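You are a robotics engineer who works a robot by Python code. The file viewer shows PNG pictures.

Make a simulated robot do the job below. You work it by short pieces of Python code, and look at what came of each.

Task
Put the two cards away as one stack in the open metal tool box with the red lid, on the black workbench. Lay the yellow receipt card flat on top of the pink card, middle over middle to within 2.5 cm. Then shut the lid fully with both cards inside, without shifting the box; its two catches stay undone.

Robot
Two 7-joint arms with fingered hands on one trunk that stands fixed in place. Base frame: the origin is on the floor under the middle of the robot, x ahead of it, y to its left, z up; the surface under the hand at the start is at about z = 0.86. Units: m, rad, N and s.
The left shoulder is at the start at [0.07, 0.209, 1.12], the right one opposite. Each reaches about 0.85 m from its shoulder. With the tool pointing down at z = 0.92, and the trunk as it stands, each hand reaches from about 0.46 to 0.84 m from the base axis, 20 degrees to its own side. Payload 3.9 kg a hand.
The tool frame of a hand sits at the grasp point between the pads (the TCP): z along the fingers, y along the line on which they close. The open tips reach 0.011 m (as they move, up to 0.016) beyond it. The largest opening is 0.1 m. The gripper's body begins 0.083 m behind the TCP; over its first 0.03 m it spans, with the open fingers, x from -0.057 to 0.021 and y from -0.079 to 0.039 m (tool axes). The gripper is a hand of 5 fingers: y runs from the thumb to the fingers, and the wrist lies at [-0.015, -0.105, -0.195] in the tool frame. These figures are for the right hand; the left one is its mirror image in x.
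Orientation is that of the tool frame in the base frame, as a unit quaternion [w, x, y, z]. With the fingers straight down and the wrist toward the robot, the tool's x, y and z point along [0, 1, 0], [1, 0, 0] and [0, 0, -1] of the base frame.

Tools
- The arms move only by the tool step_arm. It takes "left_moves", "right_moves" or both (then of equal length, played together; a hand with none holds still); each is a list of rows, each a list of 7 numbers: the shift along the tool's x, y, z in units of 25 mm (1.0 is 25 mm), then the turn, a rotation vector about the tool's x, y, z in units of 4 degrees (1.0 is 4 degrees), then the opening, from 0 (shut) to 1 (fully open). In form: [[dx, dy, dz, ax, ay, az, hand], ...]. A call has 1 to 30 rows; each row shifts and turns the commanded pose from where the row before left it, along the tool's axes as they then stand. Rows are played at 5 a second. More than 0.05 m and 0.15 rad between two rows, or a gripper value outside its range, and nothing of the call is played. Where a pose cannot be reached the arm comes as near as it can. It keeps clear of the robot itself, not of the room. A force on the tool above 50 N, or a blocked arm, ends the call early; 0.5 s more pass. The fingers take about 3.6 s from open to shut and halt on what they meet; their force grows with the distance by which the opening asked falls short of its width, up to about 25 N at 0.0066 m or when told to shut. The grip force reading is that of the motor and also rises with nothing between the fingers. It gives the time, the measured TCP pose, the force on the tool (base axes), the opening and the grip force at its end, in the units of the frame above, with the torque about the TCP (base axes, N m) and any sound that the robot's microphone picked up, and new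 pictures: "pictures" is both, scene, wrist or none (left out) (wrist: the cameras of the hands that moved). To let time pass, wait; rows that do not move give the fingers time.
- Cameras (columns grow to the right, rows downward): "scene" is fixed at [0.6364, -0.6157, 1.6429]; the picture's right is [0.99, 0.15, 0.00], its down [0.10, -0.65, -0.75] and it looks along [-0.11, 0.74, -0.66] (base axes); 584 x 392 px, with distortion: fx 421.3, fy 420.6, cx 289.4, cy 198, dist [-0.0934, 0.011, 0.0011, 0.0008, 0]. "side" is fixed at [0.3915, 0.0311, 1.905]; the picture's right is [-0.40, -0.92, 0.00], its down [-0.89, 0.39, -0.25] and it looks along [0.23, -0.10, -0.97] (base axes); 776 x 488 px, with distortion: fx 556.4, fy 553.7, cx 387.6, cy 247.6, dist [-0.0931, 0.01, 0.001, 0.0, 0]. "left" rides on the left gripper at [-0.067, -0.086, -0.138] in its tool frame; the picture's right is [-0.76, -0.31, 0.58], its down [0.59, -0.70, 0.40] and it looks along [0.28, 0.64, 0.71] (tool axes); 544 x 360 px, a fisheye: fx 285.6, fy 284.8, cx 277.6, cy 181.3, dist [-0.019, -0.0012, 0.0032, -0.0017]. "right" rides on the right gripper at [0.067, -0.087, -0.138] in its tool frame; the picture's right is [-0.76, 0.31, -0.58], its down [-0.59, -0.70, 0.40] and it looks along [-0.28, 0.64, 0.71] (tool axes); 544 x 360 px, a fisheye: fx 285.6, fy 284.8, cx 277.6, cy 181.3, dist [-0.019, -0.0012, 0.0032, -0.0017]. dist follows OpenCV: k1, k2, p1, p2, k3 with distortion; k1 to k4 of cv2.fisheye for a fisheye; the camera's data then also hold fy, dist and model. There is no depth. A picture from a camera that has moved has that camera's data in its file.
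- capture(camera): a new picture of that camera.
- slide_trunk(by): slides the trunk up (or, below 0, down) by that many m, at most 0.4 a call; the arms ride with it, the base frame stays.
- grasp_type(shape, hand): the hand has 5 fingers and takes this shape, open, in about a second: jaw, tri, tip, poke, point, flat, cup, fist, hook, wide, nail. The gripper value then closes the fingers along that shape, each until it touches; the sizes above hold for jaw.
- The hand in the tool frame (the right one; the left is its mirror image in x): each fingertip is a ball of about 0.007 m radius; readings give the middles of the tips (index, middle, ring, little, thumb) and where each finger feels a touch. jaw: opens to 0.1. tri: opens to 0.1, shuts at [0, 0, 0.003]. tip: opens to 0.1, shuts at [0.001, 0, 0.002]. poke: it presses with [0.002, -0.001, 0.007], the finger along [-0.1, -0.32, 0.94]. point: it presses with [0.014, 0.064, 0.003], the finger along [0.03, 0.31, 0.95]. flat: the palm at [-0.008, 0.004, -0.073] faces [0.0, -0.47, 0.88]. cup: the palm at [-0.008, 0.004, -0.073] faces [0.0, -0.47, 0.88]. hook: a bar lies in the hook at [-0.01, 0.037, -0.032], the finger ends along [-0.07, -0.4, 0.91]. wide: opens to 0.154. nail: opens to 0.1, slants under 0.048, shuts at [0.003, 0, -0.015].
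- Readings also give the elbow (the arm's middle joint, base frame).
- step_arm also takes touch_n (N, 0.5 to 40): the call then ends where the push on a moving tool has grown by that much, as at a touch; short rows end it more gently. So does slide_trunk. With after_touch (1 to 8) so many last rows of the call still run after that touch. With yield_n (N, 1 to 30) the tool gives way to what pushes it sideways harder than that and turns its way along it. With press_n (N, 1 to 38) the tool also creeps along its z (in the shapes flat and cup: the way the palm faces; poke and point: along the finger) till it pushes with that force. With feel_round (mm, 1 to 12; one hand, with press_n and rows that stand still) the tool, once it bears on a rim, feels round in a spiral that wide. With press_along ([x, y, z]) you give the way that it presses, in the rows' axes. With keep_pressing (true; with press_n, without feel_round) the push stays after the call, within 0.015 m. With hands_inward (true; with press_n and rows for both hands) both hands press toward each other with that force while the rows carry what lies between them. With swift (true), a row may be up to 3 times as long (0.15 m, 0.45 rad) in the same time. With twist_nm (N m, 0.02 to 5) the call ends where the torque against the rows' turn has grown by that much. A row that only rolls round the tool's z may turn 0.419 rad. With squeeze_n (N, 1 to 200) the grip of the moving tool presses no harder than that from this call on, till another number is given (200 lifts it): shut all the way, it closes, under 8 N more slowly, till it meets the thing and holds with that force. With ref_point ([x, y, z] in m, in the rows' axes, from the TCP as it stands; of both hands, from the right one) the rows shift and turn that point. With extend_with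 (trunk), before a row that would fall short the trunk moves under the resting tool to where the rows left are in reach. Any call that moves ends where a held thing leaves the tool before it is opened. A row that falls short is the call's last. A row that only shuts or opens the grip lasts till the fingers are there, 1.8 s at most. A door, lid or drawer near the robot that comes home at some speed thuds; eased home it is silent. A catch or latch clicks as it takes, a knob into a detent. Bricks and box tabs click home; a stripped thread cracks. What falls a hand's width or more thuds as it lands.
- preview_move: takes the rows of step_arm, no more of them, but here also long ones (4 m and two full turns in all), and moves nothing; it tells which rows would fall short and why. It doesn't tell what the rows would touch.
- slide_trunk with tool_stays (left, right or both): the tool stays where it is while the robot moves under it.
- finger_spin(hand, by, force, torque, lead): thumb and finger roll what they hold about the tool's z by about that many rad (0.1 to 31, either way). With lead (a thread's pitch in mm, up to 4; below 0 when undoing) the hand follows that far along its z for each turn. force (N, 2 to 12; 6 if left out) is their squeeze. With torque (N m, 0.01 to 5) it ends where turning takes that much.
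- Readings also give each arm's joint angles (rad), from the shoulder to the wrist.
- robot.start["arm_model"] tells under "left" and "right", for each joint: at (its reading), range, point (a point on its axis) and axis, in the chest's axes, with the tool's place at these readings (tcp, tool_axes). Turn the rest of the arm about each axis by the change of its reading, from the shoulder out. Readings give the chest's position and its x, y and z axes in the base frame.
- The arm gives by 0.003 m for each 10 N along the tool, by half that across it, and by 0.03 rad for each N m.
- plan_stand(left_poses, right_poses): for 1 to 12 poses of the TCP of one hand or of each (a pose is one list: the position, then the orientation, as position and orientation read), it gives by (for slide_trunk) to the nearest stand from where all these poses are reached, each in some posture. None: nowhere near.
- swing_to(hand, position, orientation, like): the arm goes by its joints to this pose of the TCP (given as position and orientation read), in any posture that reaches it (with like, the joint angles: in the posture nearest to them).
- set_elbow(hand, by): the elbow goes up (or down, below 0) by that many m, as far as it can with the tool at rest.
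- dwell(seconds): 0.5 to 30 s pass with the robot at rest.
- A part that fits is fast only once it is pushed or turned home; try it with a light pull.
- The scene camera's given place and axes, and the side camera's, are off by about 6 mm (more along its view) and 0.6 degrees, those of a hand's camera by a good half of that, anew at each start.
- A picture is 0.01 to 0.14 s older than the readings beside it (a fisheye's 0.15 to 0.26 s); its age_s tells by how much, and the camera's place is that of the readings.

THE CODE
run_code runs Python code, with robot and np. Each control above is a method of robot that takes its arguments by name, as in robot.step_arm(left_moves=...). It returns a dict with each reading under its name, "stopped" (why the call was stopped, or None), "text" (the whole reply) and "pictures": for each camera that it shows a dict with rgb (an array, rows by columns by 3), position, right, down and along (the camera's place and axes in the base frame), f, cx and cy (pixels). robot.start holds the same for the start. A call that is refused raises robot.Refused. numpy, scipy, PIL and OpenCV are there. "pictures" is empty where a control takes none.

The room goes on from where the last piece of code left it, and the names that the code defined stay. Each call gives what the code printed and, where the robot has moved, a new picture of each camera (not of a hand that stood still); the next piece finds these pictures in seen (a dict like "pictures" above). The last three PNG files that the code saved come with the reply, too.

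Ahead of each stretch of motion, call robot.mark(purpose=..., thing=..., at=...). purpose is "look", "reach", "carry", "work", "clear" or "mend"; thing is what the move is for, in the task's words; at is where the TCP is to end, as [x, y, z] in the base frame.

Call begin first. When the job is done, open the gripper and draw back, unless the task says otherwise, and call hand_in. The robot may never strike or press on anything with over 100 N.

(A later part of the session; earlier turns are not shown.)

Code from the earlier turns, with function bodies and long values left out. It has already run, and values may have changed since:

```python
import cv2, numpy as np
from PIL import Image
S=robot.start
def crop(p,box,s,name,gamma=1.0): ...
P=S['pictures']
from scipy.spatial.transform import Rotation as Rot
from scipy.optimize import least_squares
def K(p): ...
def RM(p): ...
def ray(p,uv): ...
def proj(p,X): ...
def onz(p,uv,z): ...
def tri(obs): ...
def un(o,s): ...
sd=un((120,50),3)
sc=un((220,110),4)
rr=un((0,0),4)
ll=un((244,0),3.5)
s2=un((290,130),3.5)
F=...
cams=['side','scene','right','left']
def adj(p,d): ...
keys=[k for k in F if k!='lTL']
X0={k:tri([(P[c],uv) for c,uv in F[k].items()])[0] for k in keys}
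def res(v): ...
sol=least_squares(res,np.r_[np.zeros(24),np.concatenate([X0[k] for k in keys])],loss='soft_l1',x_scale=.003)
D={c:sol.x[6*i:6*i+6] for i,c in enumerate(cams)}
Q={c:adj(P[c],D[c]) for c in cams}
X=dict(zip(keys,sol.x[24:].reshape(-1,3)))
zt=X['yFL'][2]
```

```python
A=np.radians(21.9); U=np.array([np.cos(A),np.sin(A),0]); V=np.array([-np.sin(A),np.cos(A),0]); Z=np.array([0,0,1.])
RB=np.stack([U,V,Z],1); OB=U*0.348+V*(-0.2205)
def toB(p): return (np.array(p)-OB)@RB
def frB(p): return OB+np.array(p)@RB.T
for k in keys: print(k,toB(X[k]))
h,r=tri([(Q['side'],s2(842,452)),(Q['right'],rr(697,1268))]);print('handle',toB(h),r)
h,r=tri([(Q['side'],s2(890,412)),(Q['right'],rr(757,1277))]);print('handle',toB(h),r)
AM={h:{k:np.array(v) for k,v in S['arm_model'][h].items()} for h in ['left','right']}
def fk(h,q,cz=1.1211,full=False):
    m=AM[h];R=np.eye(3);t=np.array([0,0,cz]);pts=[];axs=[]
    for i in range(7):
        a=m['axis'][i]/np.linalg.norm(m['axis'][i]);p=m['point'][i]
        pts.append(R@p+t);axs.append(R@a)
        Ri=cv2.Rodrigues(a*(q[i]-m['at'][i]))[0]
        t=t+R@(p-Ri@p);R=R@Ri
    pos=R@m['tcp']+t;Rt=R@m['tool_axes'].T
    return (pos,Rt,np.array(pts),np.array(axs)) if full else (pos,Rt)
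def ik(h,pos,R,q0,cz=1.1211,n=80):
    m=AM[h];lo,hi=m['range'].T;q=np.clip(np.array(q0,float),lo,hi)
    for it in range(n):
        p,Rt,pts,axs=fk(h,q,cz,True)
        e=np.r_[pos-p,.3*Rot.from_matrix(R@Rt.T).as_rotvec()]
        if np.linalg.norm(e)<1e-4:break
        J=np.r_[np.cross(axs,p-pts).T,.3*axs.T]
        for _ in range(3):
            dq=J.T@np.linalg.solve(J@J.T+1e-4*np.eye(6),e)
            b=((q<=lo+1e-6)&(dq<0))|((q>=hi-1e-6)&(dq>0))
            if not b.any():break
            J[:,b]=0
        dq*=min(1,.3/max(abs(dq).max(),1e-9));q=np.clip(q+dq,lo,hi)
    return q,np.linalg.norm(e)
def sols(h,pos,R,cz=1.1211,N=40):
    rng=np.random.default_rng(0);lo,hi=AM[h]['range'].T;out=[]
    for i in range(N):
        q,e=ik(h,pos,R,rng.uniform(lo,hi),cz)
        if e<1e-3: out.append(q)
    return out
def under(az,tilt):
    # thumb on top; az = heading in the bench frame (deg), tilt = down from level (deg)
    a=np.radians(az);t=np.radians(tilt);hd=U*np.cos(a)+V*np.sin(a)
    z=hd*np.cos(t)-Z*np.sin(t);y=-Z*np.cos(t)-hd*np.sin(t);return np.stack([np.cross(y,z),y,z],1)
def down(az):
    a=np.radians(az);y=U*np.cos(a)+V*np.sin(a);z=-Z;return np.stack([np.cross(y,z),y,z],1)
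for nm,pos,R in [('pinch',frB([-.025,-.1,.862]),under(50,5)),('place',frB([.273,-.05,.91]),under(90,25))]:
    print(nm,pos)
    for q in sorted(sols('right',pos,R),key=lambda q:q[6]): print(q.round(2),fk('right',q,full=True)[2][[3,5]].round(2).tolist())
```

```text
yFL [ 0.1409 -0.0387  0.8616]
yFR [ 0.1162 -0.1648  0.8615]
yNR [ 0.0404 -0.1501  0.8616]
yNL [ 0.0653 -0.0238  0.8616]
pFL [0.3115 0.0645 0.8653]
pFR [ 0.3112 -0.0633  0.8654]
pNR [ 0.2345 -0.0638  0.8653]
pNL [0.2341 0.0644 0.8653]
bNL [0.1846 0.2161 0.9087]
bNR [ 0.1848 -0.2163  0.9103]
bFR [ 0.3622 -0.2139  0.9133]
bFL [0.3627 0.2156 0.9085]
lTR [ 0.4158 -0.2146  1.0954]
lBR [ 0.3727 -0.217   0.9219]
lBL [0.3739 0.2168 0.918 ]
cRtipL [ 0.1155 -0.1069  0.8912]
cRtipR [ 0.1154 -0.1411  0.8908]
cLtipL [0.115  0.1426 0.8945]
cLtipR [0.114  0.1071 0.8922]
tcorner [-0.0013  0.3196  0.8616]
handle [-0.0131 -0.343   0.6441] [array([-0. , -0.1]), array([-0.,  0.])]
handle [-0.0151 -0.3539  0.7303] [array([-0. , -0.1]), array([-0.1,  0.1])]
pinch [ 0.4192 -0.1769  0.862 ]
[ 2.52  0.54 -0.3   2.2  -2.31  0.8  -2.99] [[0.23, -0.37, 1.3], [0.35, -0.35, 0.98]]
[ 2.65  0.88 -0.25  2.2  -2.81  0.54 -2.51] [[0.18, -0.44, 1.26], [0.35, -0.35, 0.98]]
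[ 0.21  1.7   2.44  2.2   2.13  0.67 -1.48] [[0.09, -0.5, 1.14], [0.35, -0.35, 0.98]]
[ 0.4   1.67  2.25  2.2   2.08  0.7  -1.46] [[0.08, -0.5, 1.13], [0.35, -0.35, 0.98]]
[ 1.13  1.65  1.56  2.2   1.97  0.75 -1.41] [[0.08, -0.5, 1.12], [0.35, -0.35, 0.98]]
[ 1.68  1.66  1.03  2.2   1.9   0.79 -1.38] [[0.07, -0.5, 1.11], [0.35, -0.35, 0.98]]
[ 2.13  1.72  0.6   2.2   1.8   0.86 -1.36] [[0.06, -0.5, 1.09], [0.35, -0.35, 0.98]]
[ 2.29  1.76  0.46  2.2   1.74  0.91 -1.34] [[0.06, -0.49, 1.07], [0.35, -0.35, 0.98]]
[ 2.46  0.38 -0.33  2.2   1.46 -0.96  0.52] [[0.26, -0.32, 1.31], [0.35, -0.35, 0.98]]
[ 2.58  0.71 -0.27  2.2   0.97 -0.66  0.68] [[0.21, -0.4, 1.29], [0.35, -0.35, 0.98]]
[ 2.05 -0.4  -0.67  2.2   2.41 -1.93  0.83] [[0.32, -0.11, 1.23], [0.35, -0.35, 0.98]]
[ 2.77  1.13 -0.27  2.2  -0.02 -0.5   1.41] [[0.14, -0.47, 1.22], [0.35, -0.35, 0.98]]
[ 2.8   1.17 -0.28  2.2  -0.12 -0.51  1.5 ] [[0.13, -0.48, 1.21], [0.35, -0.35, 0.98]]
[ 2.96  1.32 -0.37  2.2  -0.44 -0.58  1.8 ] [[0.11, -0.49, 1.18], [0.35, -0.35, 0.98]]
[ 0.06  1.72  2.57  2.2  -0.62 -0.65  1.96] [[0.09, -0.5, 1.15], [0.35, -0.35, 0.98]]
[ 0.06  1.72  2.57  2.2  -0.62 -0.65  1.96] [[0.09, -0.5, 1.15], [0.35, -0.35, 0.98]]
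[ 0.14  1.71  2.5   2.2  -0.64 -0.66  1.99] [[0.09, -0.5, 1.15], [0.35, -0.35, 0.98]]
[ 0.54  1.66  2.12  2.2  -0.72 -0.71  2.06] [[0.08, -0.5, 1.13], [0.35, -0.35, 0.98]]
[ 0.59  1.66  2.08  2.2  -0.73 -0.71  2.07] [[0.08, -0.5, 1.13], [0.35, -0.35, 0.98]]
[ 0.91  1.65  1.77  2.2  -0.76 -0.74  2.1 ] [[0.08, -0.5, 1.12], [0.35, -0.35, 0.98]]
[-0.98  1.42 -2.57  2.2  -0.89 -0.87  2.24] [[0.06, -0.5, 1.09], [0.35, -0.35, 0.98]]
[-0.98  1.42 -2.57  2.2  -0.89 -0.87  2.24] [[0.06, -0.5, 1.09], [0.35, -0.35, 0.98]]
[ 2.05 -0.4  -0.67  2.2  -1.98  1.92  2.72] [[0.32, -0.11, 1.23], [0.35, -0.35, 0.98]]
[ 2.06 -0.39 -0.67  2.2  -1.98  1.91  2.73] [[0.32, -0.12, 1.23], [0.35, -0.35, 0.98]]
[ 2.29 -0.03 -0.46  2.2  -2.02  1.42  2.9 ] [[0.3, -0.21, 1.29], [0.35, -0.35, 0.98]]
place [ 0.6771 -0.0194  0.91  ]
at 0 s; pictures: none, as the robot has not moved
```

```python
def q2R(q): return Rot.from_quat([q[1],q[2],q[3],q[0]]).as_matrix()
def R2q(R):
    q=Rot.from_matrix(R).as_quat(); return [float(q[3]),float(q[0]),float(q[1]),float(q[2])]
def row(p0,R0,p1,R1,g):
    return [float(x) for x in np.r_[R0.T@(p1-p0)/.025,np.degrees(Rot.from_matrix(R0.T@R1).as_rotvec())/4,g]]
def interp(p0,R0,p1,R1,n,ease=False):
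    rv=Rot.from_matrix(R0.T@R1).as_rotvec();out=[]
    for i in range(1,n+1):
        s=i/n
        if ease: s=.5*s+.5*(3*s*s-2*s**3)
        out.append((p0+(p1-p0)*s,R0@Rot.from_rotvec(rv*s).as_matrix()))
    return out
def rows_of(p0,R0,poses,g):
    out=[];gs=g if hasattr(g,'__len__') else [g]*len(poses)
    for (p,R),gg in zip(poses,gs): out.append(row(p0,R0,p,R,gg));p0,R0=p,R
    return out
def rotv(ax,deg): return Rot.from_rotvec(np.array(ax)*np.radians(deg)).as_matrix()
def chain(h,q,p0,R0,way,n=10):
    for nm,p,R in way:
        em=0
        for pp,RR in interp(p0,R0,p,R,n):
            q,e=ik(h,pp,RR,q);em=max(em,e)
        print(nm,q.round(2),round(em,4),fk(h,q,full=True)[2][[3,5]].round(2).tolist());p0,R0=p,R
    return q
p0=np.array(S['right_position']);R0=q2R(S['right_orientation']);q0=np.array(S['right_joint angles'])
for az in [-101,-60,-11]:
    way=[('above',frB([.085,-.07,.90]),down(az)),('dragged',frB([.03,-.08,.875]),down(az-24)),('up',frB([-.0,-.1,.93]),down(az-30)),('pre',frB([-.06,-.14,.87]),under(27,3)),
     ('pinch',frB([-.028,-.12,.862]),under(27,3)),('lift',frB([.0,-.12,.98]),under(35,3)),('place',frB([.25,-.01,.95]),rotv(U,-48)@under(62,3))]
    print('az',az);chain('right',q0,p0,R0,way)
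    r=robot.preview_move(right_moves=rows_of(p0,R0,[(p,R) for _,p,R in way],.4));print(r['text'])
```

```text
az -101
above [ 0.23 -0.27  2.57  1.89 -2.39  2.86  3.  ] 0.107 [[0.16, -0.12, 0.86], [0.4, 0.04, 1.05]]
dragged [-0.07 -0.4   2.57  2.23 -2.77  2.86  3.  ] 0.1402 [[0.08, -0.08, 0.86], [0.33, -0.01, 1.07]]
up [-0.11 -0.4   2.57  2.26 -2.83  2.86  3.  ] 0.1536 [[0.07, -0.08, 0.86], [0.32, -0.02, 1.07]]
pre [-0.17 -0.4   2.57  2.51 -2.29  2.86  3.  ] 0.4496 [[0.05, -0.08, 0.86], [0.28, -0.07, 1.11]]
pinch [-0.18 -0.4   2.57  2.51 -2.24  2.86  3.  ] 0.4489 [[0.05, -0.08, 0.86], [0.28, -0.07, 1.11]]
lift [-0.03 -0.4   2.57  2.51 -2.23  2.86  3.  ] 0.441 [[0.09, -0.08, 0.86], [0.28, -0.07, 1.14]]
place [ 0.28 -0.4   2.57  2.17 -2.08  2.86  3.  ] 0.3972 [[0.16, -0.08, 0.88], [0.34, 0.0, 1.15]]
right hand would fall short: row 1, 2, 3, 4, 5, 6, 7 (row 1: joint 6, 7 at its end (1 is at the shoulder); short by 0.235 m and 0.89 rad; another posture of the arm reaches the last pose; with extend_with the robot looks for a place from which the rows are in reach)
right fingertips at the last pose, as now bent (base frame): [[0.661, -0.031, 0.918], [0.647, -0.03, 0.908], [0.63, -0.034, 0.905], [0.61, -0.046, 0.916], [0.626, 0.053, 0.985]]
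az -60
above [ 0.49  0.2   2.57  2.04 -1.5   2.86  2.89] 0.0201 [[0.23, -0.25, 0.88], [0.42, -0.06, 1.08]]
dragged [ 0.14 -0.07  2.57  2.12 -2.17  2.86  2.97] 0.0517 [[0.14, -0.17, 0.84], [0.36, -0.02, 1.04]]
up [ 0.04 -0.36  2.57  2.29 -2.62  2.86  2.68] 0.0703 [[0.11, -0.09, 0.86], [0.32, -0.02, 1.11]]
pre [-0.17 -0.4   2.57  2.51 -2.29  2.86  3.  ] 0.4496 [[0.05, -0.08, 0.86], [0.28, -0.07, 1.11]]
pinch [-0.18 -0.4   2.57  2.51 -2.24  2.86  3.  ] 0.4489 [[0.05, -0.08, 0.86], [0.28, -0.07, 1.11]]
lift [-0.03 -0.4   2.57  2.51 -2.23  2.86  3.  ] 0.441 [[0.09, -0.08, 0.86], [0.28, -0.07, 1.14]]
place [ 0.28 -0.4   2.57  2.17 -2.08  2.86  3.  ] 0.3972 [[0.16, -0.08, 0.88], [0.34, 0.0, 1.15]]
right hand would fall short: row 1, 2, 3, 4, 5, 6, 7 (row 1: joint 6, 7 at its end (1 is at the shoulder); short by 0.131 m and 0.262 rad; another posture of the arm reaches the last pose; with extend_with the robot looks for a place from which the rows are in reach)
right fingertips at the last pose, as now bent (base frame): [[0.661, -0.031, 0.918], [0.647, -0.03, 0.908], [0.63, -0.034, 0.905], [0.61, -0.046, 0.916], [0.626, 0.053, 0.985]]
az -11
above [ 0.59  0.56  2.57  2.14 -0.21  2.11  3.  ] 0.0199 [[0.23, -0.35, 0.92], [0.42, -0.13, 1.1]]
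dragged [ 0.39  0.5   2.57  2.31 -0.89  2.56  3.  ] 0.0243 [[0.19, -0.33, 0.89], [0.36, -0.11, 1.08]]
up [ 0.57  0.73  2.57  2.42 -0.83  2.85  3.  ] 0.0209 [[0.21, -0.39, 0.95], [0.34, -0.13, 1.13]]
pre [-0.17 -0.4   2.57  2.51 -2.29  2.86  3.  ] 0.4496 [[0.05, -0.08, 0.86], [0.28, -0.07, 1.11]]
pinch [-0.18 -0.4   2.57  2.51 -2.24  2.86  3.  ] 0.4489 [[0.05, -0.08, 0.86], [0.28, -0.07, 1.11]]
lift [-0.03 -0.4   2.57  2.51 -2.23  2.86  3.  ] 0.441 [[0.09, -0.08, 0.86], [0.28, -0.07, 1.14]]
place [ 0.28 -0.4   2.57  2.17 -2.08  2.86  3.  ] 0.3972 [[0.16, -0.08, 0.88], [0.34, 0.0, 1.15]]
right hand would fall short: row 1, 2, 3, 4, 5, 6, 7 (row 1: joint 3, 7 at its end (1 is at the shoulder); short by 0.205 m and 0.105 rad; another posture of the arm reaches the last pose; with extend_with the robot looks for a place from which the rows are in reach)
right fingertips at the last pose, as now bent (base frame): [[0.661, -0.031, 0.918], [0.647, -0.03, 0.908], [0.63, -0.034, 0.905], [0.61, -0.046, 0.916], [0.626, 0.053, 0.985]]
at 0 s; pictures: scene, side
```

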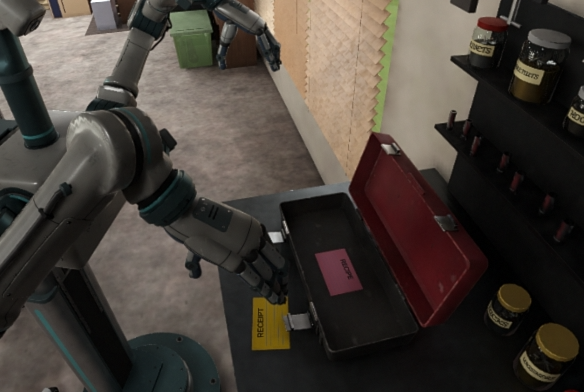

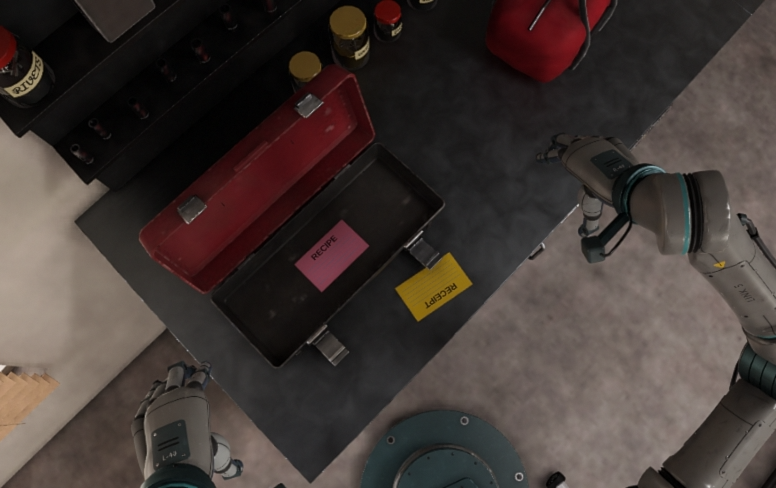

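```python
pl=np.array(S['left_position']);Rl=q2R(S['left_orientation']);ql=np.array(S['left_joint angles'])
for az in [-101,-60,-30]:
    way=[('above',frB([.085,-.06,.90]),down(az)),('on',frB([.085,-.06,.875]),down(az)),('dragged',frB([.03,-.07,.875]),down(az-24)),('up',frB([.03,.1,1.0]),down(az))]
    print('az',az);chain('left',ql,pl,Rl,way)
    r=robot.preview_move(left_moves=rows_of(pl,Rl,[(p,R) for _,p,R in way],.4));print(r['text'])
pre=(frB([-.06,-.16,.87]),under(27,3))
way=[('pinch',frB([-.028,-.14,.862]),under(27,3)),('lift',frB([.0,-.13,.98]),under(35,3)),('place',frB([.25,-.01,.95]),rotv(U,-48)@under(62,3))]
ss=sols('right',*pre,N=60)
seen_=[]
for q in sorted(ss,key=lambda q:fk('right',q,full=True)[2][3][2]):
    if any(abs(q-s).max()<.5 for s in seen_):continue
    seen_.append(q)
    print('--- pre',q.round(2),fk('right',q,full=True)[2][[3,5]].round(2).tolist());chain('right',q,*pre,way,n=6)
```

```text
1.14  1.91] 0.0 [[0.2, 0.35, 1.34], [0.29, 0.06, 1.19]]
every row is in reach
left fingertips at the last pose, as now bent (base frame): [[0.449, 0.014, 1.0], [0.453, 0.031, 0.996], [0.456, 0.047, 1.0], [0.454, 0.063, 1.021], [0.338, 0.036, 0.997]]
--- pre [-0.2  -0.13 -2.47  2.36  0.05  2.4  -2.02] [[0.04, -0.19, 0.83], [0.27, -0.38, 0.99]]
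pinch [-0.15 -0.22 -2.57  2.34 -0.07  2.36 -2.01] 0.0 [[0.05, -0.16, 0.84], [0.3, -0.35, 0.98]]
lift [ 0.1   0.03 -2.57  2.35 -0.21  2.86 -2.12] 0.03 [[0.12, -0.23, 0.84], [0.32, -0.37, 1.08]]
place [ 1.45 -0.4  -2.57  0.4  -1.21  1.97 -2.13] 0.1106 [[0.34, -0.11, 1.11], [0.67, -0.04, 1.16]]
--- pre [-0.45  0.23 -2.57  2.36  0.63  1.86 -1.52] [[-0.03, -0.29, 0.86], [0.27, -0.38, 0.99]]
pinch [-0.15 -0.22 -2.57  2.34 -0.07  2.36 -2.01] 0.0001 [[0.05, -0.16, 0.84], [0.3, -0.35, 0.98]]
lift [ 0.1   0.03 -2.57  2.35 -0.21  2.86 -2.12] 0.03 [[0.12, -0.23, 0.84], [0.32, -0.37, 1.08]]
place [ 1.45 -0.4  -2.57  0.4  -1.21  1.97 -2.13] 0.1106 [[0.34, -0.11, 1.11], [0.67, -0.04, 1.16]]
--- pre [ 2.45  2.57  0.57  2.36  1.02  1.4  -1.24] [[-0.06, -0.38, 0.93], [0.27, -0.38, 0.99]]
pinch [ 2.55  2.53  0.41  2.34  0.93  1.35 -1.12] 0.0001 [[-0.03, -0.38, 0.91], [0.3, -0.35, 0.98]]
lift [ 2.88  2.28  0.43  2.34  1.09  1.59 -1.  ] 0.0 [[0.05, -0.44, 0.94], [0.34, -0.35, 1.1]]
place [ 2.22  0.2   0.72  1.44  1.93  0.92 -0.99] 0.0001 [[0.31, -0.25, 1.28], [0.55, -0.05, 1.15]]
--- pre [-0.86  0.77 -2.53  2.36 -1.29 -1.15  2.64] [[-0.06, -0.42, 0.98], [0.27, -0.38, 0.99]]
pinch [-0.98  1.1  -2.57  2.34 -1.38 -0.77  2.69] 0.0 [[-0.01, -0.47, 1.04], [0.3, -0.35, 0.98]]
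lift [-0.86  1.27 -2.29  2.34 -1.01 -1.06  2.83] 0.0 [[0.03, -0.49, 1.06], [0.34, -0.35, 1.1]]
place [-1.15  2.57 -2.02  1.65 -1.18 -1.16  2.89] 0.0441 [[0.31, -0.34, 1.21], [0.52, -0.09, 1.15]]
--- pre [-0.95  0.85 -2.49  2.36  1.32  1.04 -1.09] [[-0.06, -0.44, 1.0], [0.27, -0.38, 0.99]]
pinch [-0.98  1.1  -2.57  2.34  1.36  0.77 -0.86] 0.0 [[-0.01, -0.47, 1.04], [0.3, -0.35, 0.98]]
lift [-0.83  1.26 -2.32  2.34  1.55  1.08 -0.88] 0.0 [[0.03, -0.49, 1.06], [0.34, -0.35, 1.1]]
place [-1.15  2.57 -2.02  1.65  1.33  1.16 -0.88] 0.0441 [[0.31, -0.34, 1.21], [0.52, -0.09, 1.15]]
--- pre [ 1.87  2.09  0.85  2.36  1.57  0.76 -1.05] [[-0.04, -0.47, 1.07], [0.27, -0.38, 0.99]]
pinch [ 1.92  1.92  0.76  2.34  1.49  0.61 -0.82] 0.0 [[0.0, -0.49, 1.07], [0.3, -0.35, 0.98]]
lift [ 2.07  1.83  1.03  2.34  1.64  0.99 -0.88] 0.0 [[0.03, -0.49, 1.08], [0.34, -0.35, 1.1]]
place [ 2.01  0.37  1.04  1.44  1.48  1.17 -0.95] 0.0001 [[0.33, -0.29, 1.23], [0.55, -0.05, 1.15]]
--- pre [ 1.33  1.95  1.28  2.36 -0.98 -0.5   2.27] [[-0.01, -0.49, 1.13], [0.27, -0.38, 0.99]]
pinch [ 1.26  1.81  1.34  2.34 -1.21 -0.4   2.5 ] 0.0 [[0.03, -0.5, 1.13], [0.3, -0.35, 0.98]]
lift [ 1.43  1.79  1.61  2.34 -0.88 -0.84  2.67] 0.0 [[0.04, -0.5, 1.13], [0.34, -0.35, 1.1]]
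place [ 1.94  0.4   1.14  1.44 -1.09 -1.24  2.87] 0.0001 [[0.33, -0.3, 1.21], [0.55, -0.05, 1.15]]
--- pre [ 1.29  1.95  1.31  2.36  1.94  0.49 -1.14] [[-0.01, -0.49, 1.14], [0.27, -0.38, 0.99]]
pinch [ 1.23  1.8   1.37  2.34  1.75  0.39 -0.85] 0.0 [[0.03, -0.5, 1.13], [0.3, -0.35, 0.98]]
lift [ 1.4   1.79  1.64  2.34  1.83  0.84 -0.92] 0.0 [[0.04, -0.5, 1.13], [0.34, -0.35, 1.1]]
place [ 1.65  0.46  1.53  1.44  0.96  1.53 -1.07] 0.0001 [[0.34, -0.31, 1.14], [0.55, -0.05, 1.15]]
--- pre [ 0.76  1.94  1.76  2.36 -0.6  -0.33  1.9 ] [[0.02, -0.49, 1.18], [0.27, -0.38, 0.99]]
pinch [ 0.49  1.83  2.04  2.34 -0.89 -0.22  2.19] 0.0001 [[0.06, -0.49, 1.17], [0.3, -0.35, 0.98]]
lift [ 0.62  1.89  2.34  2.34 -0.66 -0.65  2.43] 0.0 [[0.05, -0.49, 1.19], [0.34, -0.35, 1.1]]
place [ 1.94  0.4   1.14  1.44 -1.09 -1.24  2.87] 0.0001 [[0.33, -0.3, 1.21], [0.55, -0.05, 1.15]]
--- pre [ 1.9  -0.4  -0.84  2.36  2.86 -2.21  1.09] [[0.34, -0.12, 1.19], [0.27, -0.38, 0.99]]
pinch [ 2.02 -0.4  -0.68  2.34  2.74 -1.95  0.96] 0.0 [[0.33, -0.11, 1.22], [0.3, -0.35, 0.98]]
lift [ 2.5  -0.4  -0.67  2.34  2.22 -1.78  1.1 ] 0.0 [[0.25, -0.11, 1.33], [0.34, -0.35, 1.1]]
place [ 2.46 -0.4   0.06  1.44  0.63 -0.73  1.75] 0.0 [[0.26, -0.09, 1.31], [0.55, -0.05, 1.15]]
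--- pre [ 1.91 -0.39 -0.83  2.36 -1.84  2.19  2.67] [[0.34, -0.12, 1.19], [0.27, -0.38, 0.99]]
pinch [ 2.02 -0.4  -0.68  2.34 -1.68  1.95  2.83] 0.0001 [[0.33, -0.11, 1.22], [0.3, -0.35, 0.98]]
lift [ 2.41 -0.4  -0.72  2.33 -2.04  1.9   3.  ] 0.0159 [[0.27, -0.11, 1.31], [0.33, -0.36, 1.08]]
place [ 2.2   0.22  0.75  1.44 -0.76 -0.94  2.66] 0.0811 [[0.31, -0.25, 1.27], [0.55, -0.05, 1.15]]
--- pre [ 0.23  2.04  2.19  2.36  0.28 -0.27  1.09] [[0.06, -0.48, 1.23], [0.27, -0.38, 0.99]]
pinch [ 0.01  1.95  2.44  2.34  0.2  -0.14  1.14] 0.0 [[0.09, -0.48, 1.21], [0.3, -0.35, 0.98]]
lift [ 0.33  2.02  2.57  2.34 -0.38 -0.54  2.15] 0.0001 [[0.06, -0.48, 1.23], [0.34, -0.35, 1.1]]
place [ 1.94  0.4   1.14  1.44 -1.09 -1.24  2.87] 0.0001 [[0.33, -0.3, 1.21], [0.55, -0.05, 1.15]]
--- pre [-0.02  2.14  2.37  2.36  0.85 -0.35  0.63] [[0.09, -0.46, 1.26], [0.27, -0.38, 0.99]]
pinch [-0.13  2.03  2.55  2.34  0.81 -0.18  0.61] 0.0 [[0.11, -0.47, 1.23], [0.3, -0.35, 0.98]]
lift [ 0.33  2.02  2.57  2.34 -0.38 -0.54  2.15] 0.0001 [[0.06, -0.48, 1.23], [0.34, -0.35, 1.1]]
place [ 1.94  0.4   1.14  1.44 -1.09 -1.24  2.87] 0.0001 [[0.33, -0.3, 1.21], [0.55, -0.05, 1.15]]
--- pre [-0.15  2.23  2.45  2.36 -2.26  0.44 -2.9 ] [[0.12, -0.45, 1.28], [0.27, -0.38, 0.99]]
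pinch [-0.15  2.04  2.57  2.34 -2.35  0.2  -2.7 ] 0.0001 [[0.11, -0.47, 1.23], [0.3, -0.35, 0.98]]
lift [ 0.14  2.32  2.57  2.4  -2.86  0.49 -2.13] 0.0264 [[0.07, -0.43, 1.31], [0.31, -0.36, 1.08]]
place [ 0.95  0.07  2.57  1.51 -1.62 -2.58 -3.  ] 0.1261 [[0.32, -0.21, 0.97], [0.53, -0.04, 1.17]]
--- pre [ 2.97  0.9  -0.68  2.36  1.15 -0.46  0.44] [[0.12, -0.45, 1.28], [0.27, -0.38, 0.99]]
pinch [ 2.9   1.03 -0.52  2.34  1.16 -0.27  0.35] 0.0 [[0.13, -0.46, 1.25], [0.3, -0.35, 0.98]]
lift [ 2.97  0.42 -0.41  2.34  1.23 -0.78  0.95] 0.0 [[0.14, -0.34, 1.37], [0.34, -0.35, 1.1]]
place [ 2.46 -0.4   0.06  1.44  0.63 -0.73  1.74] 0.0 [[0.26, -0.09, 1.31], [0.55, -0.05, 1.15]]
--- pre [ 2.97  0.9  -0.68  2.36 -2.22  0.46 -2.93] [[0.12, -0.45, 1.28], [0.27, -0.38, 0.99]]
pinch [ 2.9   1.03 -0.52  2.34 -2.13  0.26 -2.92] 0.0 [[0.13, -0.46, 1.25], [0.3, -0.35, 0.98]]
lift [ 2.97  0.42 -0.41  2.34 -2.31  0.78 -2.6 ] 0.0 [[0.14, -0.34, 1.37], [0.34, -0.35, 1.1]]
place [ 2.46 -0.4   0.05  1.45 -2.86  0.73 -1.8 ] 0.0028 [[0.26, -0.09, 1.31], [0.55, -0.05, 1.15]]
--- pre [ 2.25 -0.02 -0.63  2.36  2.28 -1.61  0.62] [[0.31, -0.22, 1.28], [0.27, -0.38, 0.99]]
pinch [ 2.25 -0.07 -0.52  2.34  2.36 -1.53  0.63] 0.0001 [[0.31, -0.2, 1.28], [0.3, -0.35, 0.98]]
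lift [ 2.61 -0.26 -0.59  2.34  2.05 -1.58  1.  ] 0.0 [[0.24, -0.15, 1.35], [0.34, -0.35, 1.1]]
place [ 2.46 -0.4   0.06  1.44  0.63 -0.73  1.75] 0.0 [[0.26, -0.09, 1.31], [0.55, -0.05, 1.15]]
--- pre [-0.36  2.41  2.54  2.36  1.46 -0.66  0.34] [[0.16, -0.41, 1.3], [0.27, -0.38, 0.99]]
pinch [-0.15  2.04  2.57  2.34  0.89 -0.2   0.54] 0.0001 [[0.11, -0.47, 1.23], [0.3, -0.35, 0.98]]
lift [ 0.33  2.02  2.57  2.34 -0.38 -0.54  2.15] 0.0001 [[0.06, -0.48, 1.23], [0.34, -0.35, 1.1]]
place [ 1.94  0.4   1.14  1.44 -1.09 -1.24  2.87] 0.0001 [[0.33, -0.3, 1.21], [0.55, -0.05, 1.15]]
--- pre [ 2.38  0.18 -0.58  2.36 -1.83  1.35  2.87] [[0.28, -0.28, 1.31], [0.27, -0.38, 0.99]]
pinch [ 2.35  0.12 -0.47  2.34 -1.69  1.3   2.9 ] 0.0 [[0.29, -0.26, 1.3], [0.3, -0.35, 0.98]]
lift [ 2.41 -0.4  -0.72  2.33 -2.04  1.9   3.  ] 0.0159 [[0.27, -0.11, 1.31], [0.33, -0.36, 1.08]]
place [ 2.2   0.22  0.75  1.44 -0.76 -0.94  2.66] 0.0811 [[0.31, -0.25, 1.27], [0.55, -0.05, 1.15]]
--- pre [ 2.62  0.53 -0.57  2.36  1.71 -0.91  0.34] [[0.21, -0.37, 1.32], [0.27, -0.38, 0.99]]
pinch [ 2.56  0.54 -0.41  2.34  1.81 -0.81  0.26] 0.0 [[0.23, -0.37, 1.31], [0.3, -0.35, 0.98]]
lift [ 2.89  0.25 -0.43  2.34  1.46 -0.96  0.89] 0.0 [[0.17, -0.29, 1.38], [0.34, -0.35, 1.1]]
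place [ 2.46 -0.4   0.06  1.44  0.63 -0.73  1.75] 0.0 [[0.26, -0.09, 1.31], [0.55, -0.05, 1.15]]
at 0 s; pictures: scene, side
```

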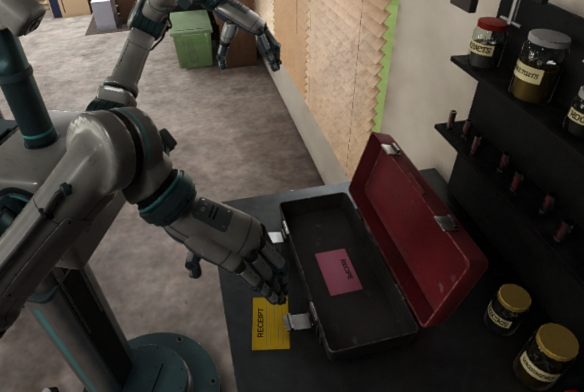

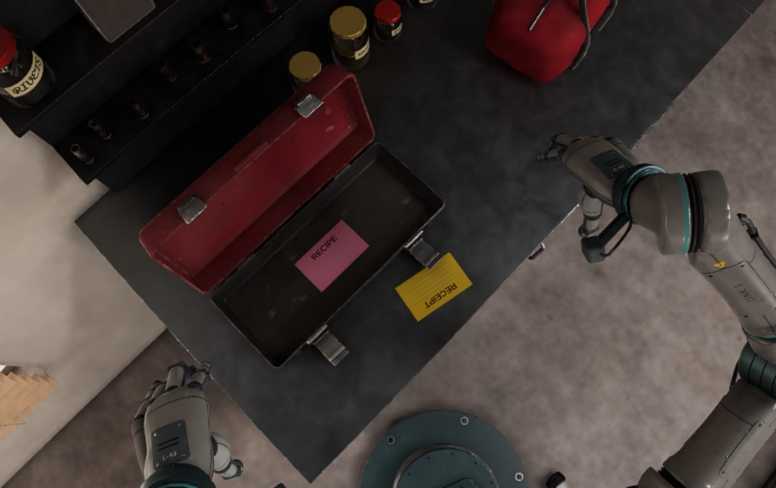

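```python
for az in [-101,-60,-30]:
    way=[('above',frB([.085,-.06,.90]),down(az)),('on',frB([.085,-.06,.875]),down(az)),('dragged',frB([.03,-.09,.875]),down(az-24)),('up',frB([.03,.1,1.0]),down(az))]
    print('az',az);chain('left',ql,pl,Rl,way)
    r=robot.preview_move(left_moves=rows_of(pl,Rl,[(p,R) for _,p,R in way],.4));print(r['text'][:200])
qpre,e=ik('right',frB([-.075,-.19,.885]),under(27,3),[1.87,2.09,0.85,2.36,1.57,0.76,-1.05]);print(qpre,e)
for s in np.linspace(0,1,11):
    p,R,pts,_=fk('right',q0+(qpre-q0)*s,full=True);print(round(s,1),toB(p),R[:,1],R[:,2],pts[3])
```

```text
az -101
above [ 1.75  0.41  1.29  1.61 -0.99 -0.86 -0.1 ] 0.0001 [[0.34, 0.3, 1.16], [0.5, 0.01, 1.09]]
on [ 1.71  0.41  1.27  1.6  -1.04 -0.81 -0.12] 0.0 [[0.34, 0.3, 1.15], [0.5, 0.01, 1.07]]
dragged [ 1.58  0.25  1.42  1.45 -0.81 -1.07 -0.49] 0.0 [[0.36, 0.25, 1.12], [0.51, -0.05, 1.07]]
up [ 2.01  1.    1.35  2.21 -0.85 -1.08  0.04] 0.0 [[0.24, 0.44, 1.19], [0.39, 0.14, 1.19]]
every row is in reach
left fingertips at the last pose, as now bent (base frame): [[0.4, -0.027, 1.0], [0.417, -0.026, 0.996], [0.433, -0.024, 1.0], [0.447, -0.016, 1.021], [0.384, 0.085, 0.997]]
az -60
above [ 2.03  0.3   1.04  1.83 -1.62 -0.79  1.27] 0.0 [[0.33, 0.27, 1.23], [0.43, -0.02, 1.09]]
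on [ 1.98  0.28  1.01  1.82 -1.71 -0.76  1.32] 0.0 [[0.34, 0.26, 1.22], [0.43, -0.02, 1.07]]
dragged [ 1.9   0.24  1.1   1.76 -1.49 -0.64  0.71] 0.0 [[0.34, 0.25, 1.2], [0.43, -0.05, 1.07]]
up [ 2.47  0.88  0.99  2.41 -1.33 -0.97  1.14] 0.0 [[0.21, 0.42, 1.27], [0.32, 0.11, 1.19]]
every row is in reach
left fingertips at the last pose, as now bent (base frame): [[0.435, -0.011, 1.0], [0.447, 0.002, 0.996], [0.458, 0.014, 1.0], [0.463, 0.029, 1.021], [0.349, 0.064, 0.997]]
az -30
above [ 2.18  0.07  0.95  1.81 -1.52 -1.04  1.99] 0.0 [[0.32, 0.21, 1.27], [0.4, -0.07, 1.09]]
on [ 2.14  0.04  0.91  1.8  -1.59 -1.02  2.04] 0.0 [[0.32, 0.2, 1.26], [0.4, -0.07, 1.07]]
dragged [ 2.08  0.07  0.99  1.83 -1.72 -0.83  1.69] 0.0 [[0.33, 0.2, 1.25], [0.39, -0.08, 1.07]]
up [ 2.65  0.61  0.93  2.42 -1.3  -1.14  1.91] 0.0 [[0.2, 0.35, 1.33], [0.29, 0.06, 1.19]]
every row is in reach
left fingertips at the last pose, as now bent (base frame): [[0.449, 0.014, 1.0], [0.453, 0.031, 0.996], [0.456, 0.048, 1.0], [0.454, 0.063, 1.021], [0.338, 0.036, 0.997]]
[ 1.8694  2.1544  0.9463  2.3096  1.6492  0.8971 -1.1987] 6.828009662877133e-05
0.0 [ 0.0334 -0.2412  1.2146] [ 1.      0.0004 -0.0001] [-0.0001  0.0001 -1.    ] [ 0.2001 -0.4539  1.2041]
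0.1 [ 0.0165 -0.2755  1.1669] [ 0.9328  0.3519 -0.078 ] [ 0.0134 -0.2501 -0.9681] [ 0.1804 -0.4685  1.1863]
0.2 [ 0.0018 -0.3052  1.1207] [ 0.7379  0.641  -0.2111] [ 0.1197 -0.4322 -0.8938] [ 0.1586 -0.4804  1.1688]
0.3 [-0.0095 -0.3267  1.0757] [ 0.4493  0.82   -0.3547] [ 0.2959 -0.5112 -0.8069] [ 0.1348 -0.4894  1.1517]
0.4 [-0.0177 -0.3373  1.0322] [ 0.1253  0.8679 -0.4807] [ 0.5013 -0.4735 -0.7243] [ 0.1095 -0.4953  1.1353]
0.5 [-0.0242 -0.3353  0.9912] [-0.1683  0.7936 -0.5847] [ 0.6899 -0.3288 -0.6449] [ 0.0829 -0.4981  1.1199]
0.6 [-0.0305 -0.3208  0.9548] [-0.3758  0.6308 -0.6788] [ 0.8241 -0.1075 -0.5561] [ 0.0552 -0.4976  1.1057]
0.7 [-0.0383 -0.2957  0.9252] [-0.4635  0.4278 -0.776 ] [ 0.8828  0.1482 -0.4457] [ 0.027  -0.4938  1.0928]
0.8 [-0.0485 -0.2632  0.9038] [-0.4233  0.2316 -0.8759] [ 0.8637  0.3951 -0.313 ] [-0.0015 -0.4866  1.0814]
0.9 [-0.061  -0.2268  0.8908] [-0.2697  0.0734 -0.9601] [ 0.7801  0.6012 -0.1731] [-0.0298 -0.4761  1.0717]
1.0 [-0.075 -0.19   0.885] [-0.0342 -0.0394 -0.9986] [ 0.6565  0.7525 -0.0522] [-0.0574 -0.4625  1.0637]
at 0 s; pictures: scene, side
```

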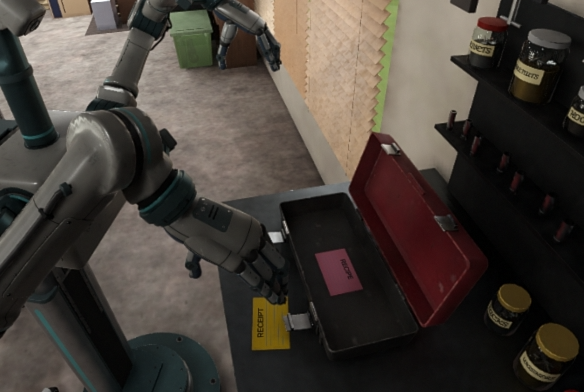

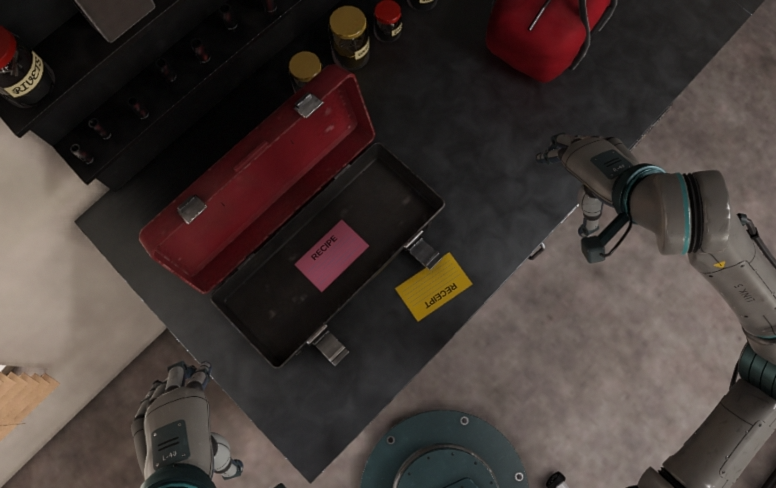

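```python
yc=np.mean([toB(X[k]) for k in ['yFL','yFR','yNR','yNL']],0); ya=78.9
def ab(az): a=np.radians(az); return np.array([np.cos(a),np.sin(a),0]),np.array([np.sin(a),-np.cos(a),0])
ah,bh=ab(ya)
tl=yc+.035*ah-.007*bh; tl[2]=.905; print(yc,tl)
N=30
qpre,e=ik('right',frB([-.095,-.165,.866]),under(27,2),[1.87,2.09,0.85,2.36,1.57,0.76,-1.05]);print(qpre,e)
posesR=[];posesL=[]
rv=Rot.from_matrix(Rl.T@down(-30)).as_rotvec()
c1=frB(tl+[-.01,.02,.16])
for i in range(1,N+1):
    s=i/N; se=.7*s+.3*(3*s*s-2*s**3)
    posesR.append(fk('right',q0+(qpre-q0)*se))
    s2_=.3*s+.7*(3*s*s-2*s**3)
    posesL.append(((1-s2_)**2*pl+2*s2_*(1-s2_)*c1+s2_**2*frB(tl),Rl@Rot.from_rotvec(rv*min(1,s2_*1.2)).as_matrix()))
rowsR=rows_of(p0,R0,posesR,.36);rowsL=rows_of(pl,Rl,posesL,.25)
print(max(np.linalg.norm(r[3:6])*4 for r in rowsR),max(np.linalg.norm(r[:3])*25 for r in rowsL))
print(robot.preview_move(left_moves=rowsL,right_moves=rowsR)['text'])
```

```text
[ 0.0907 -0.0944  0.8616] [ 0.0906 -0.0587  0.905 ]
[ 1.8212  2.2425  0.8812  2.3741  1.6343  0.834  -1.2512] 1.9084328088896527e-05
8.985527523462462 24.34244596989736
every row is in reach
left fingertips at the last pose, as now bent (base frame): [[0.564, -0.111, 0.905], [0.568, -0.094, 0.901], [0.572, -0.077, 0.905], [0.569, -0.062, 0.926], [0.453, -0.089, 0.902]]
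right fingertips at the last pose, as now bent (base frame): [[0.382, -0.269, 0.811], [0.371, -0.255, 0.809], [0.356, -0.247, 0.809], [0.331, -0.252, 0.813], [0.381, -0.26, 0.923]]
at 0 s; pictures: scene, side
```

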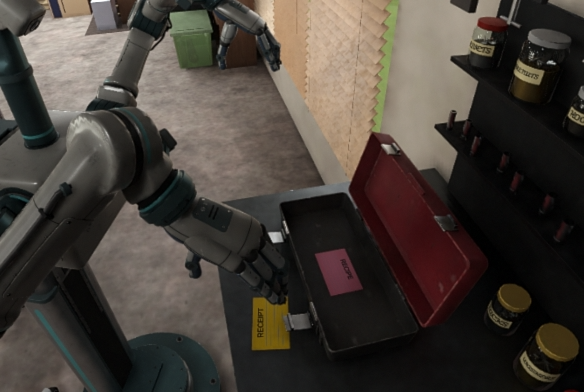

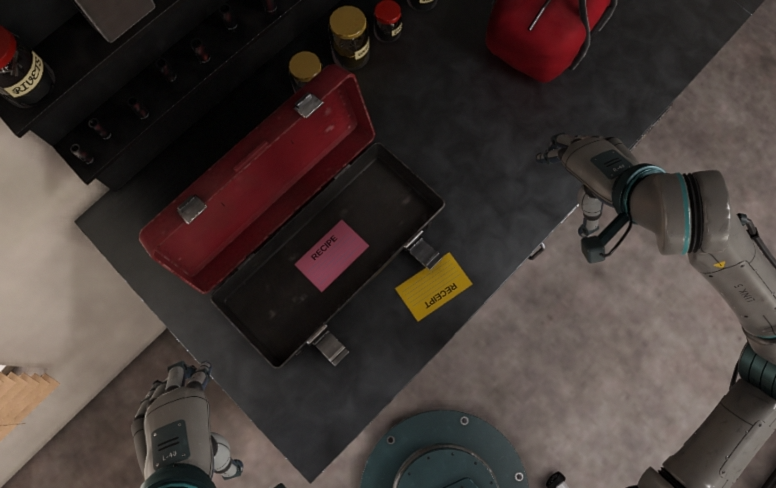

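```python
tl[2]=.912
posesR=[];posesL=[]
for i in range(1,N+1):
    s=i/N; se=.97*s+.03*(3*s*s-2*s**3)
    posesR.append(fk('right',q0+(qpre-q0)*se))
    s2_=.3*s+.7*(3*s*s-2*s**3)
    posesL.append(((1-s2_)**2*pl+2*s2_*(1-s2_)*c1+s2_**2*frB(tl),Rl@Rot.from_rotvec(rv*min(1,s2_*1.2)).as_matrix()))
rowsR=rows_of(p0,R0,posesR,.36);rowsL=rows_of(pl,Rl,posesL,.25)
mx=max(np.linalg.norm(r[3:6])*4 for r in rowsR);print(mx)
assert mx<8.55
robot.mark(purpose='reach',thing='yellow receipt card',at=frB(tl).tolist())
last=robot.step_arm(left_moves=rowsL,right_moves=rowsR)
print(last['text'])
def pose(h): return np.array(last[h+'_position']),q2R(last[h+'_orientation'])
def tips(h):
    p,R=pose(h);return toB(p+np.array(last[h+'_fingertips'])@R.T)
print(tips('left'));print(tips('right'))
```

```text
8.488809901841744
time_s: 6.5
left_position: [0.511, -0.0982, 0.9124]
left_orientation: [-0.001, 0.756, 0.654, 0.0]
left_force: [-0.3, 0.1, 0.2]
left_moment: [-0.02, 0.03, -0.01]
left_gripper_width: 0.0237
left_finger_force: 0.0
left_shape: jaw
left_fingertips: [[-0.0062, 0.0191, 0.0038], [0.0115, 0.0194, 0.0042], [0.0269, 0.0191, 0.0016], [0.0434, 0.0218, -0.0106], [-0.0002, -0.0219, 0.0028]]
left_joint angles: [2.079, 0.166, 1.07, 1.799, -1.529, -1.194, 1.951]
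left_elbow: [0.3277, 0.2335, 1.2497]
right_position: [0.3776, -0.2648, 0.8643]
right_orientation: [-0.651, 0.673, -0.252, 0.244]
right_force: [-0.4, -0.1, 0.1]
right_moment: [0.0, 0.01, -0.02]
right_gripper_width: 0.0354
right_finger_force: 0.1
right_shape: jaw
right_fingertips: [[0.0062, 0.0252, 0.004], [-0.0117, 0.0257, 0.0039], [-0.0267, 0.027, 0.001], [-0.0429, 0.0281, -0.0112], [0.0, -0.0266, 0.0029]]
right_joint angles: [1.738, 2.21, 0.934, 2.372, 1.712, 0.777, -1.276]
right_elbow: [-0.0783, -0.4564, 1.0782]
left joints allow a turn about the tool's z of: [2.793, -1.047]
right joints allow a turn about the tool's z of: [2.094, -5.411]
trunk travel left (down, up): [-0.762, 0.078]
chest position: [-0.0001, 0.0001, 1.1208]
chest axes: [[1.0, 0.0, -0.0002], [0.0, 1.0, 0.0], [0.0002, 0.0, 1.0]]
[[ 0.1029 -0.0762  0.9086]
 [ 0.112  -0.061   0.9082]
 [ 0.1195 -0.0476  0.9108]
 [ 0.1302 -0.0347  0.923 ]
 [ 0.0705 -0.0504  0.9096]]
[[-0.0908 -0.1701  0.839 ]
 [-0.099  -0.1542  0.8385]
 [-0.1085 -0.1422  0.8373]
 [-0.1267 -0.1333  0.8366]
 [-0.0931 -0.1643  0.8908]]
at 6 s; pictures: scene, right, left, side
```

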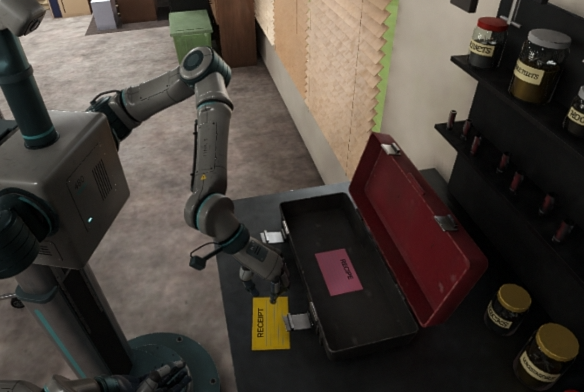

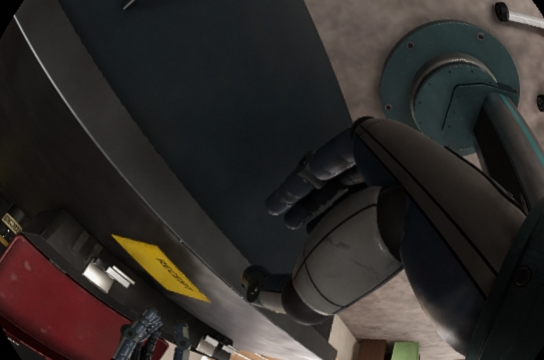

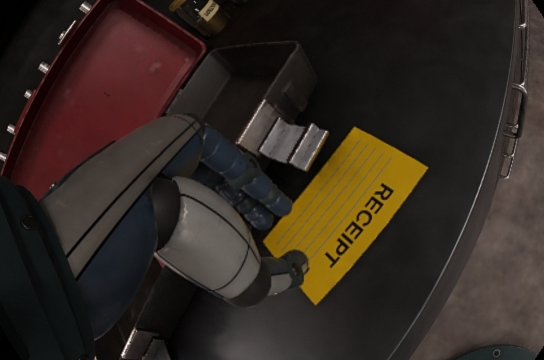

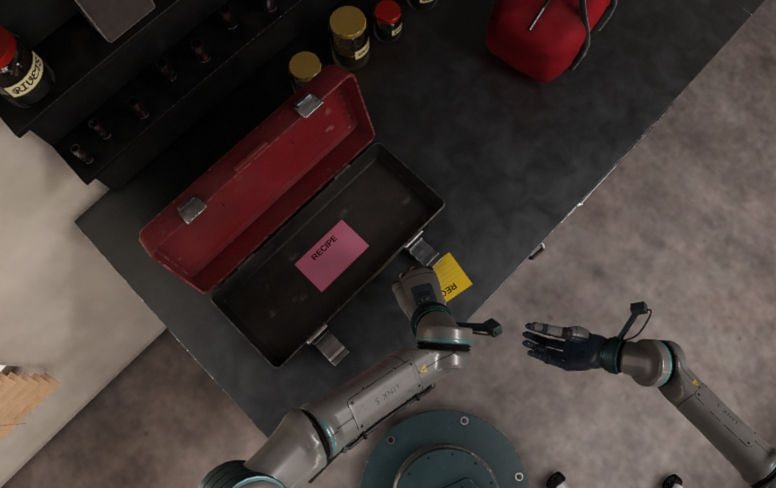

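```python
P1=dict(seen)
def overlay(p,pts,name,s=2.5,lines=(),box=None,gamma=.6):
    H,W=p['rgb'].shape[:2];box=box or (0,0,W,H)
    im=cv2.resize(p['rgb'][box[1]:box[3],box[0]:box[2]],None,fx=s,fy=s,interpolation=cv2.INTER_CUBIC);im=(255*(im/255.)**gamma).astype(np.uint8)
    f=lambda uv:tuple(int(round(x)) for x in (uv-np.array(box[:2])+.5)*s-.5)
    if len(pts):
        for uv in proj(p,pts): cv2.circle(im,f(uv),3,(0,255,0),-1)
    for a,b in lines:
        for uv in proj(p,np.linspace(a,b,60)): cv2.circle(im,f(uv),1,(0,255,255),-1)
    Image.fromarray(im).save(name)
edge=(frB([0,-.35,.8612]),frB([0,.2,.8612]))
pts=[X[k] for k in keys]
overlay(adj(P1['left'],D['left']),np.r_[pts,frB(tips('left'))],'a.png',lines=[edge])
overlay(adj(P1['right'],D['right']),np.r_[pts,frB(tips('right')),frB(tips('left'))],'b.png',lines=[edge])
overlay(adj(P1['side'],D['side']),np.r_[frB(tips('right')),frB(tips('left'))],'c.png',s=5,box=(380,220,660,400),lines=[edge])
```

```text
at 6 s; pictures: a.png, b.png, c.png
```

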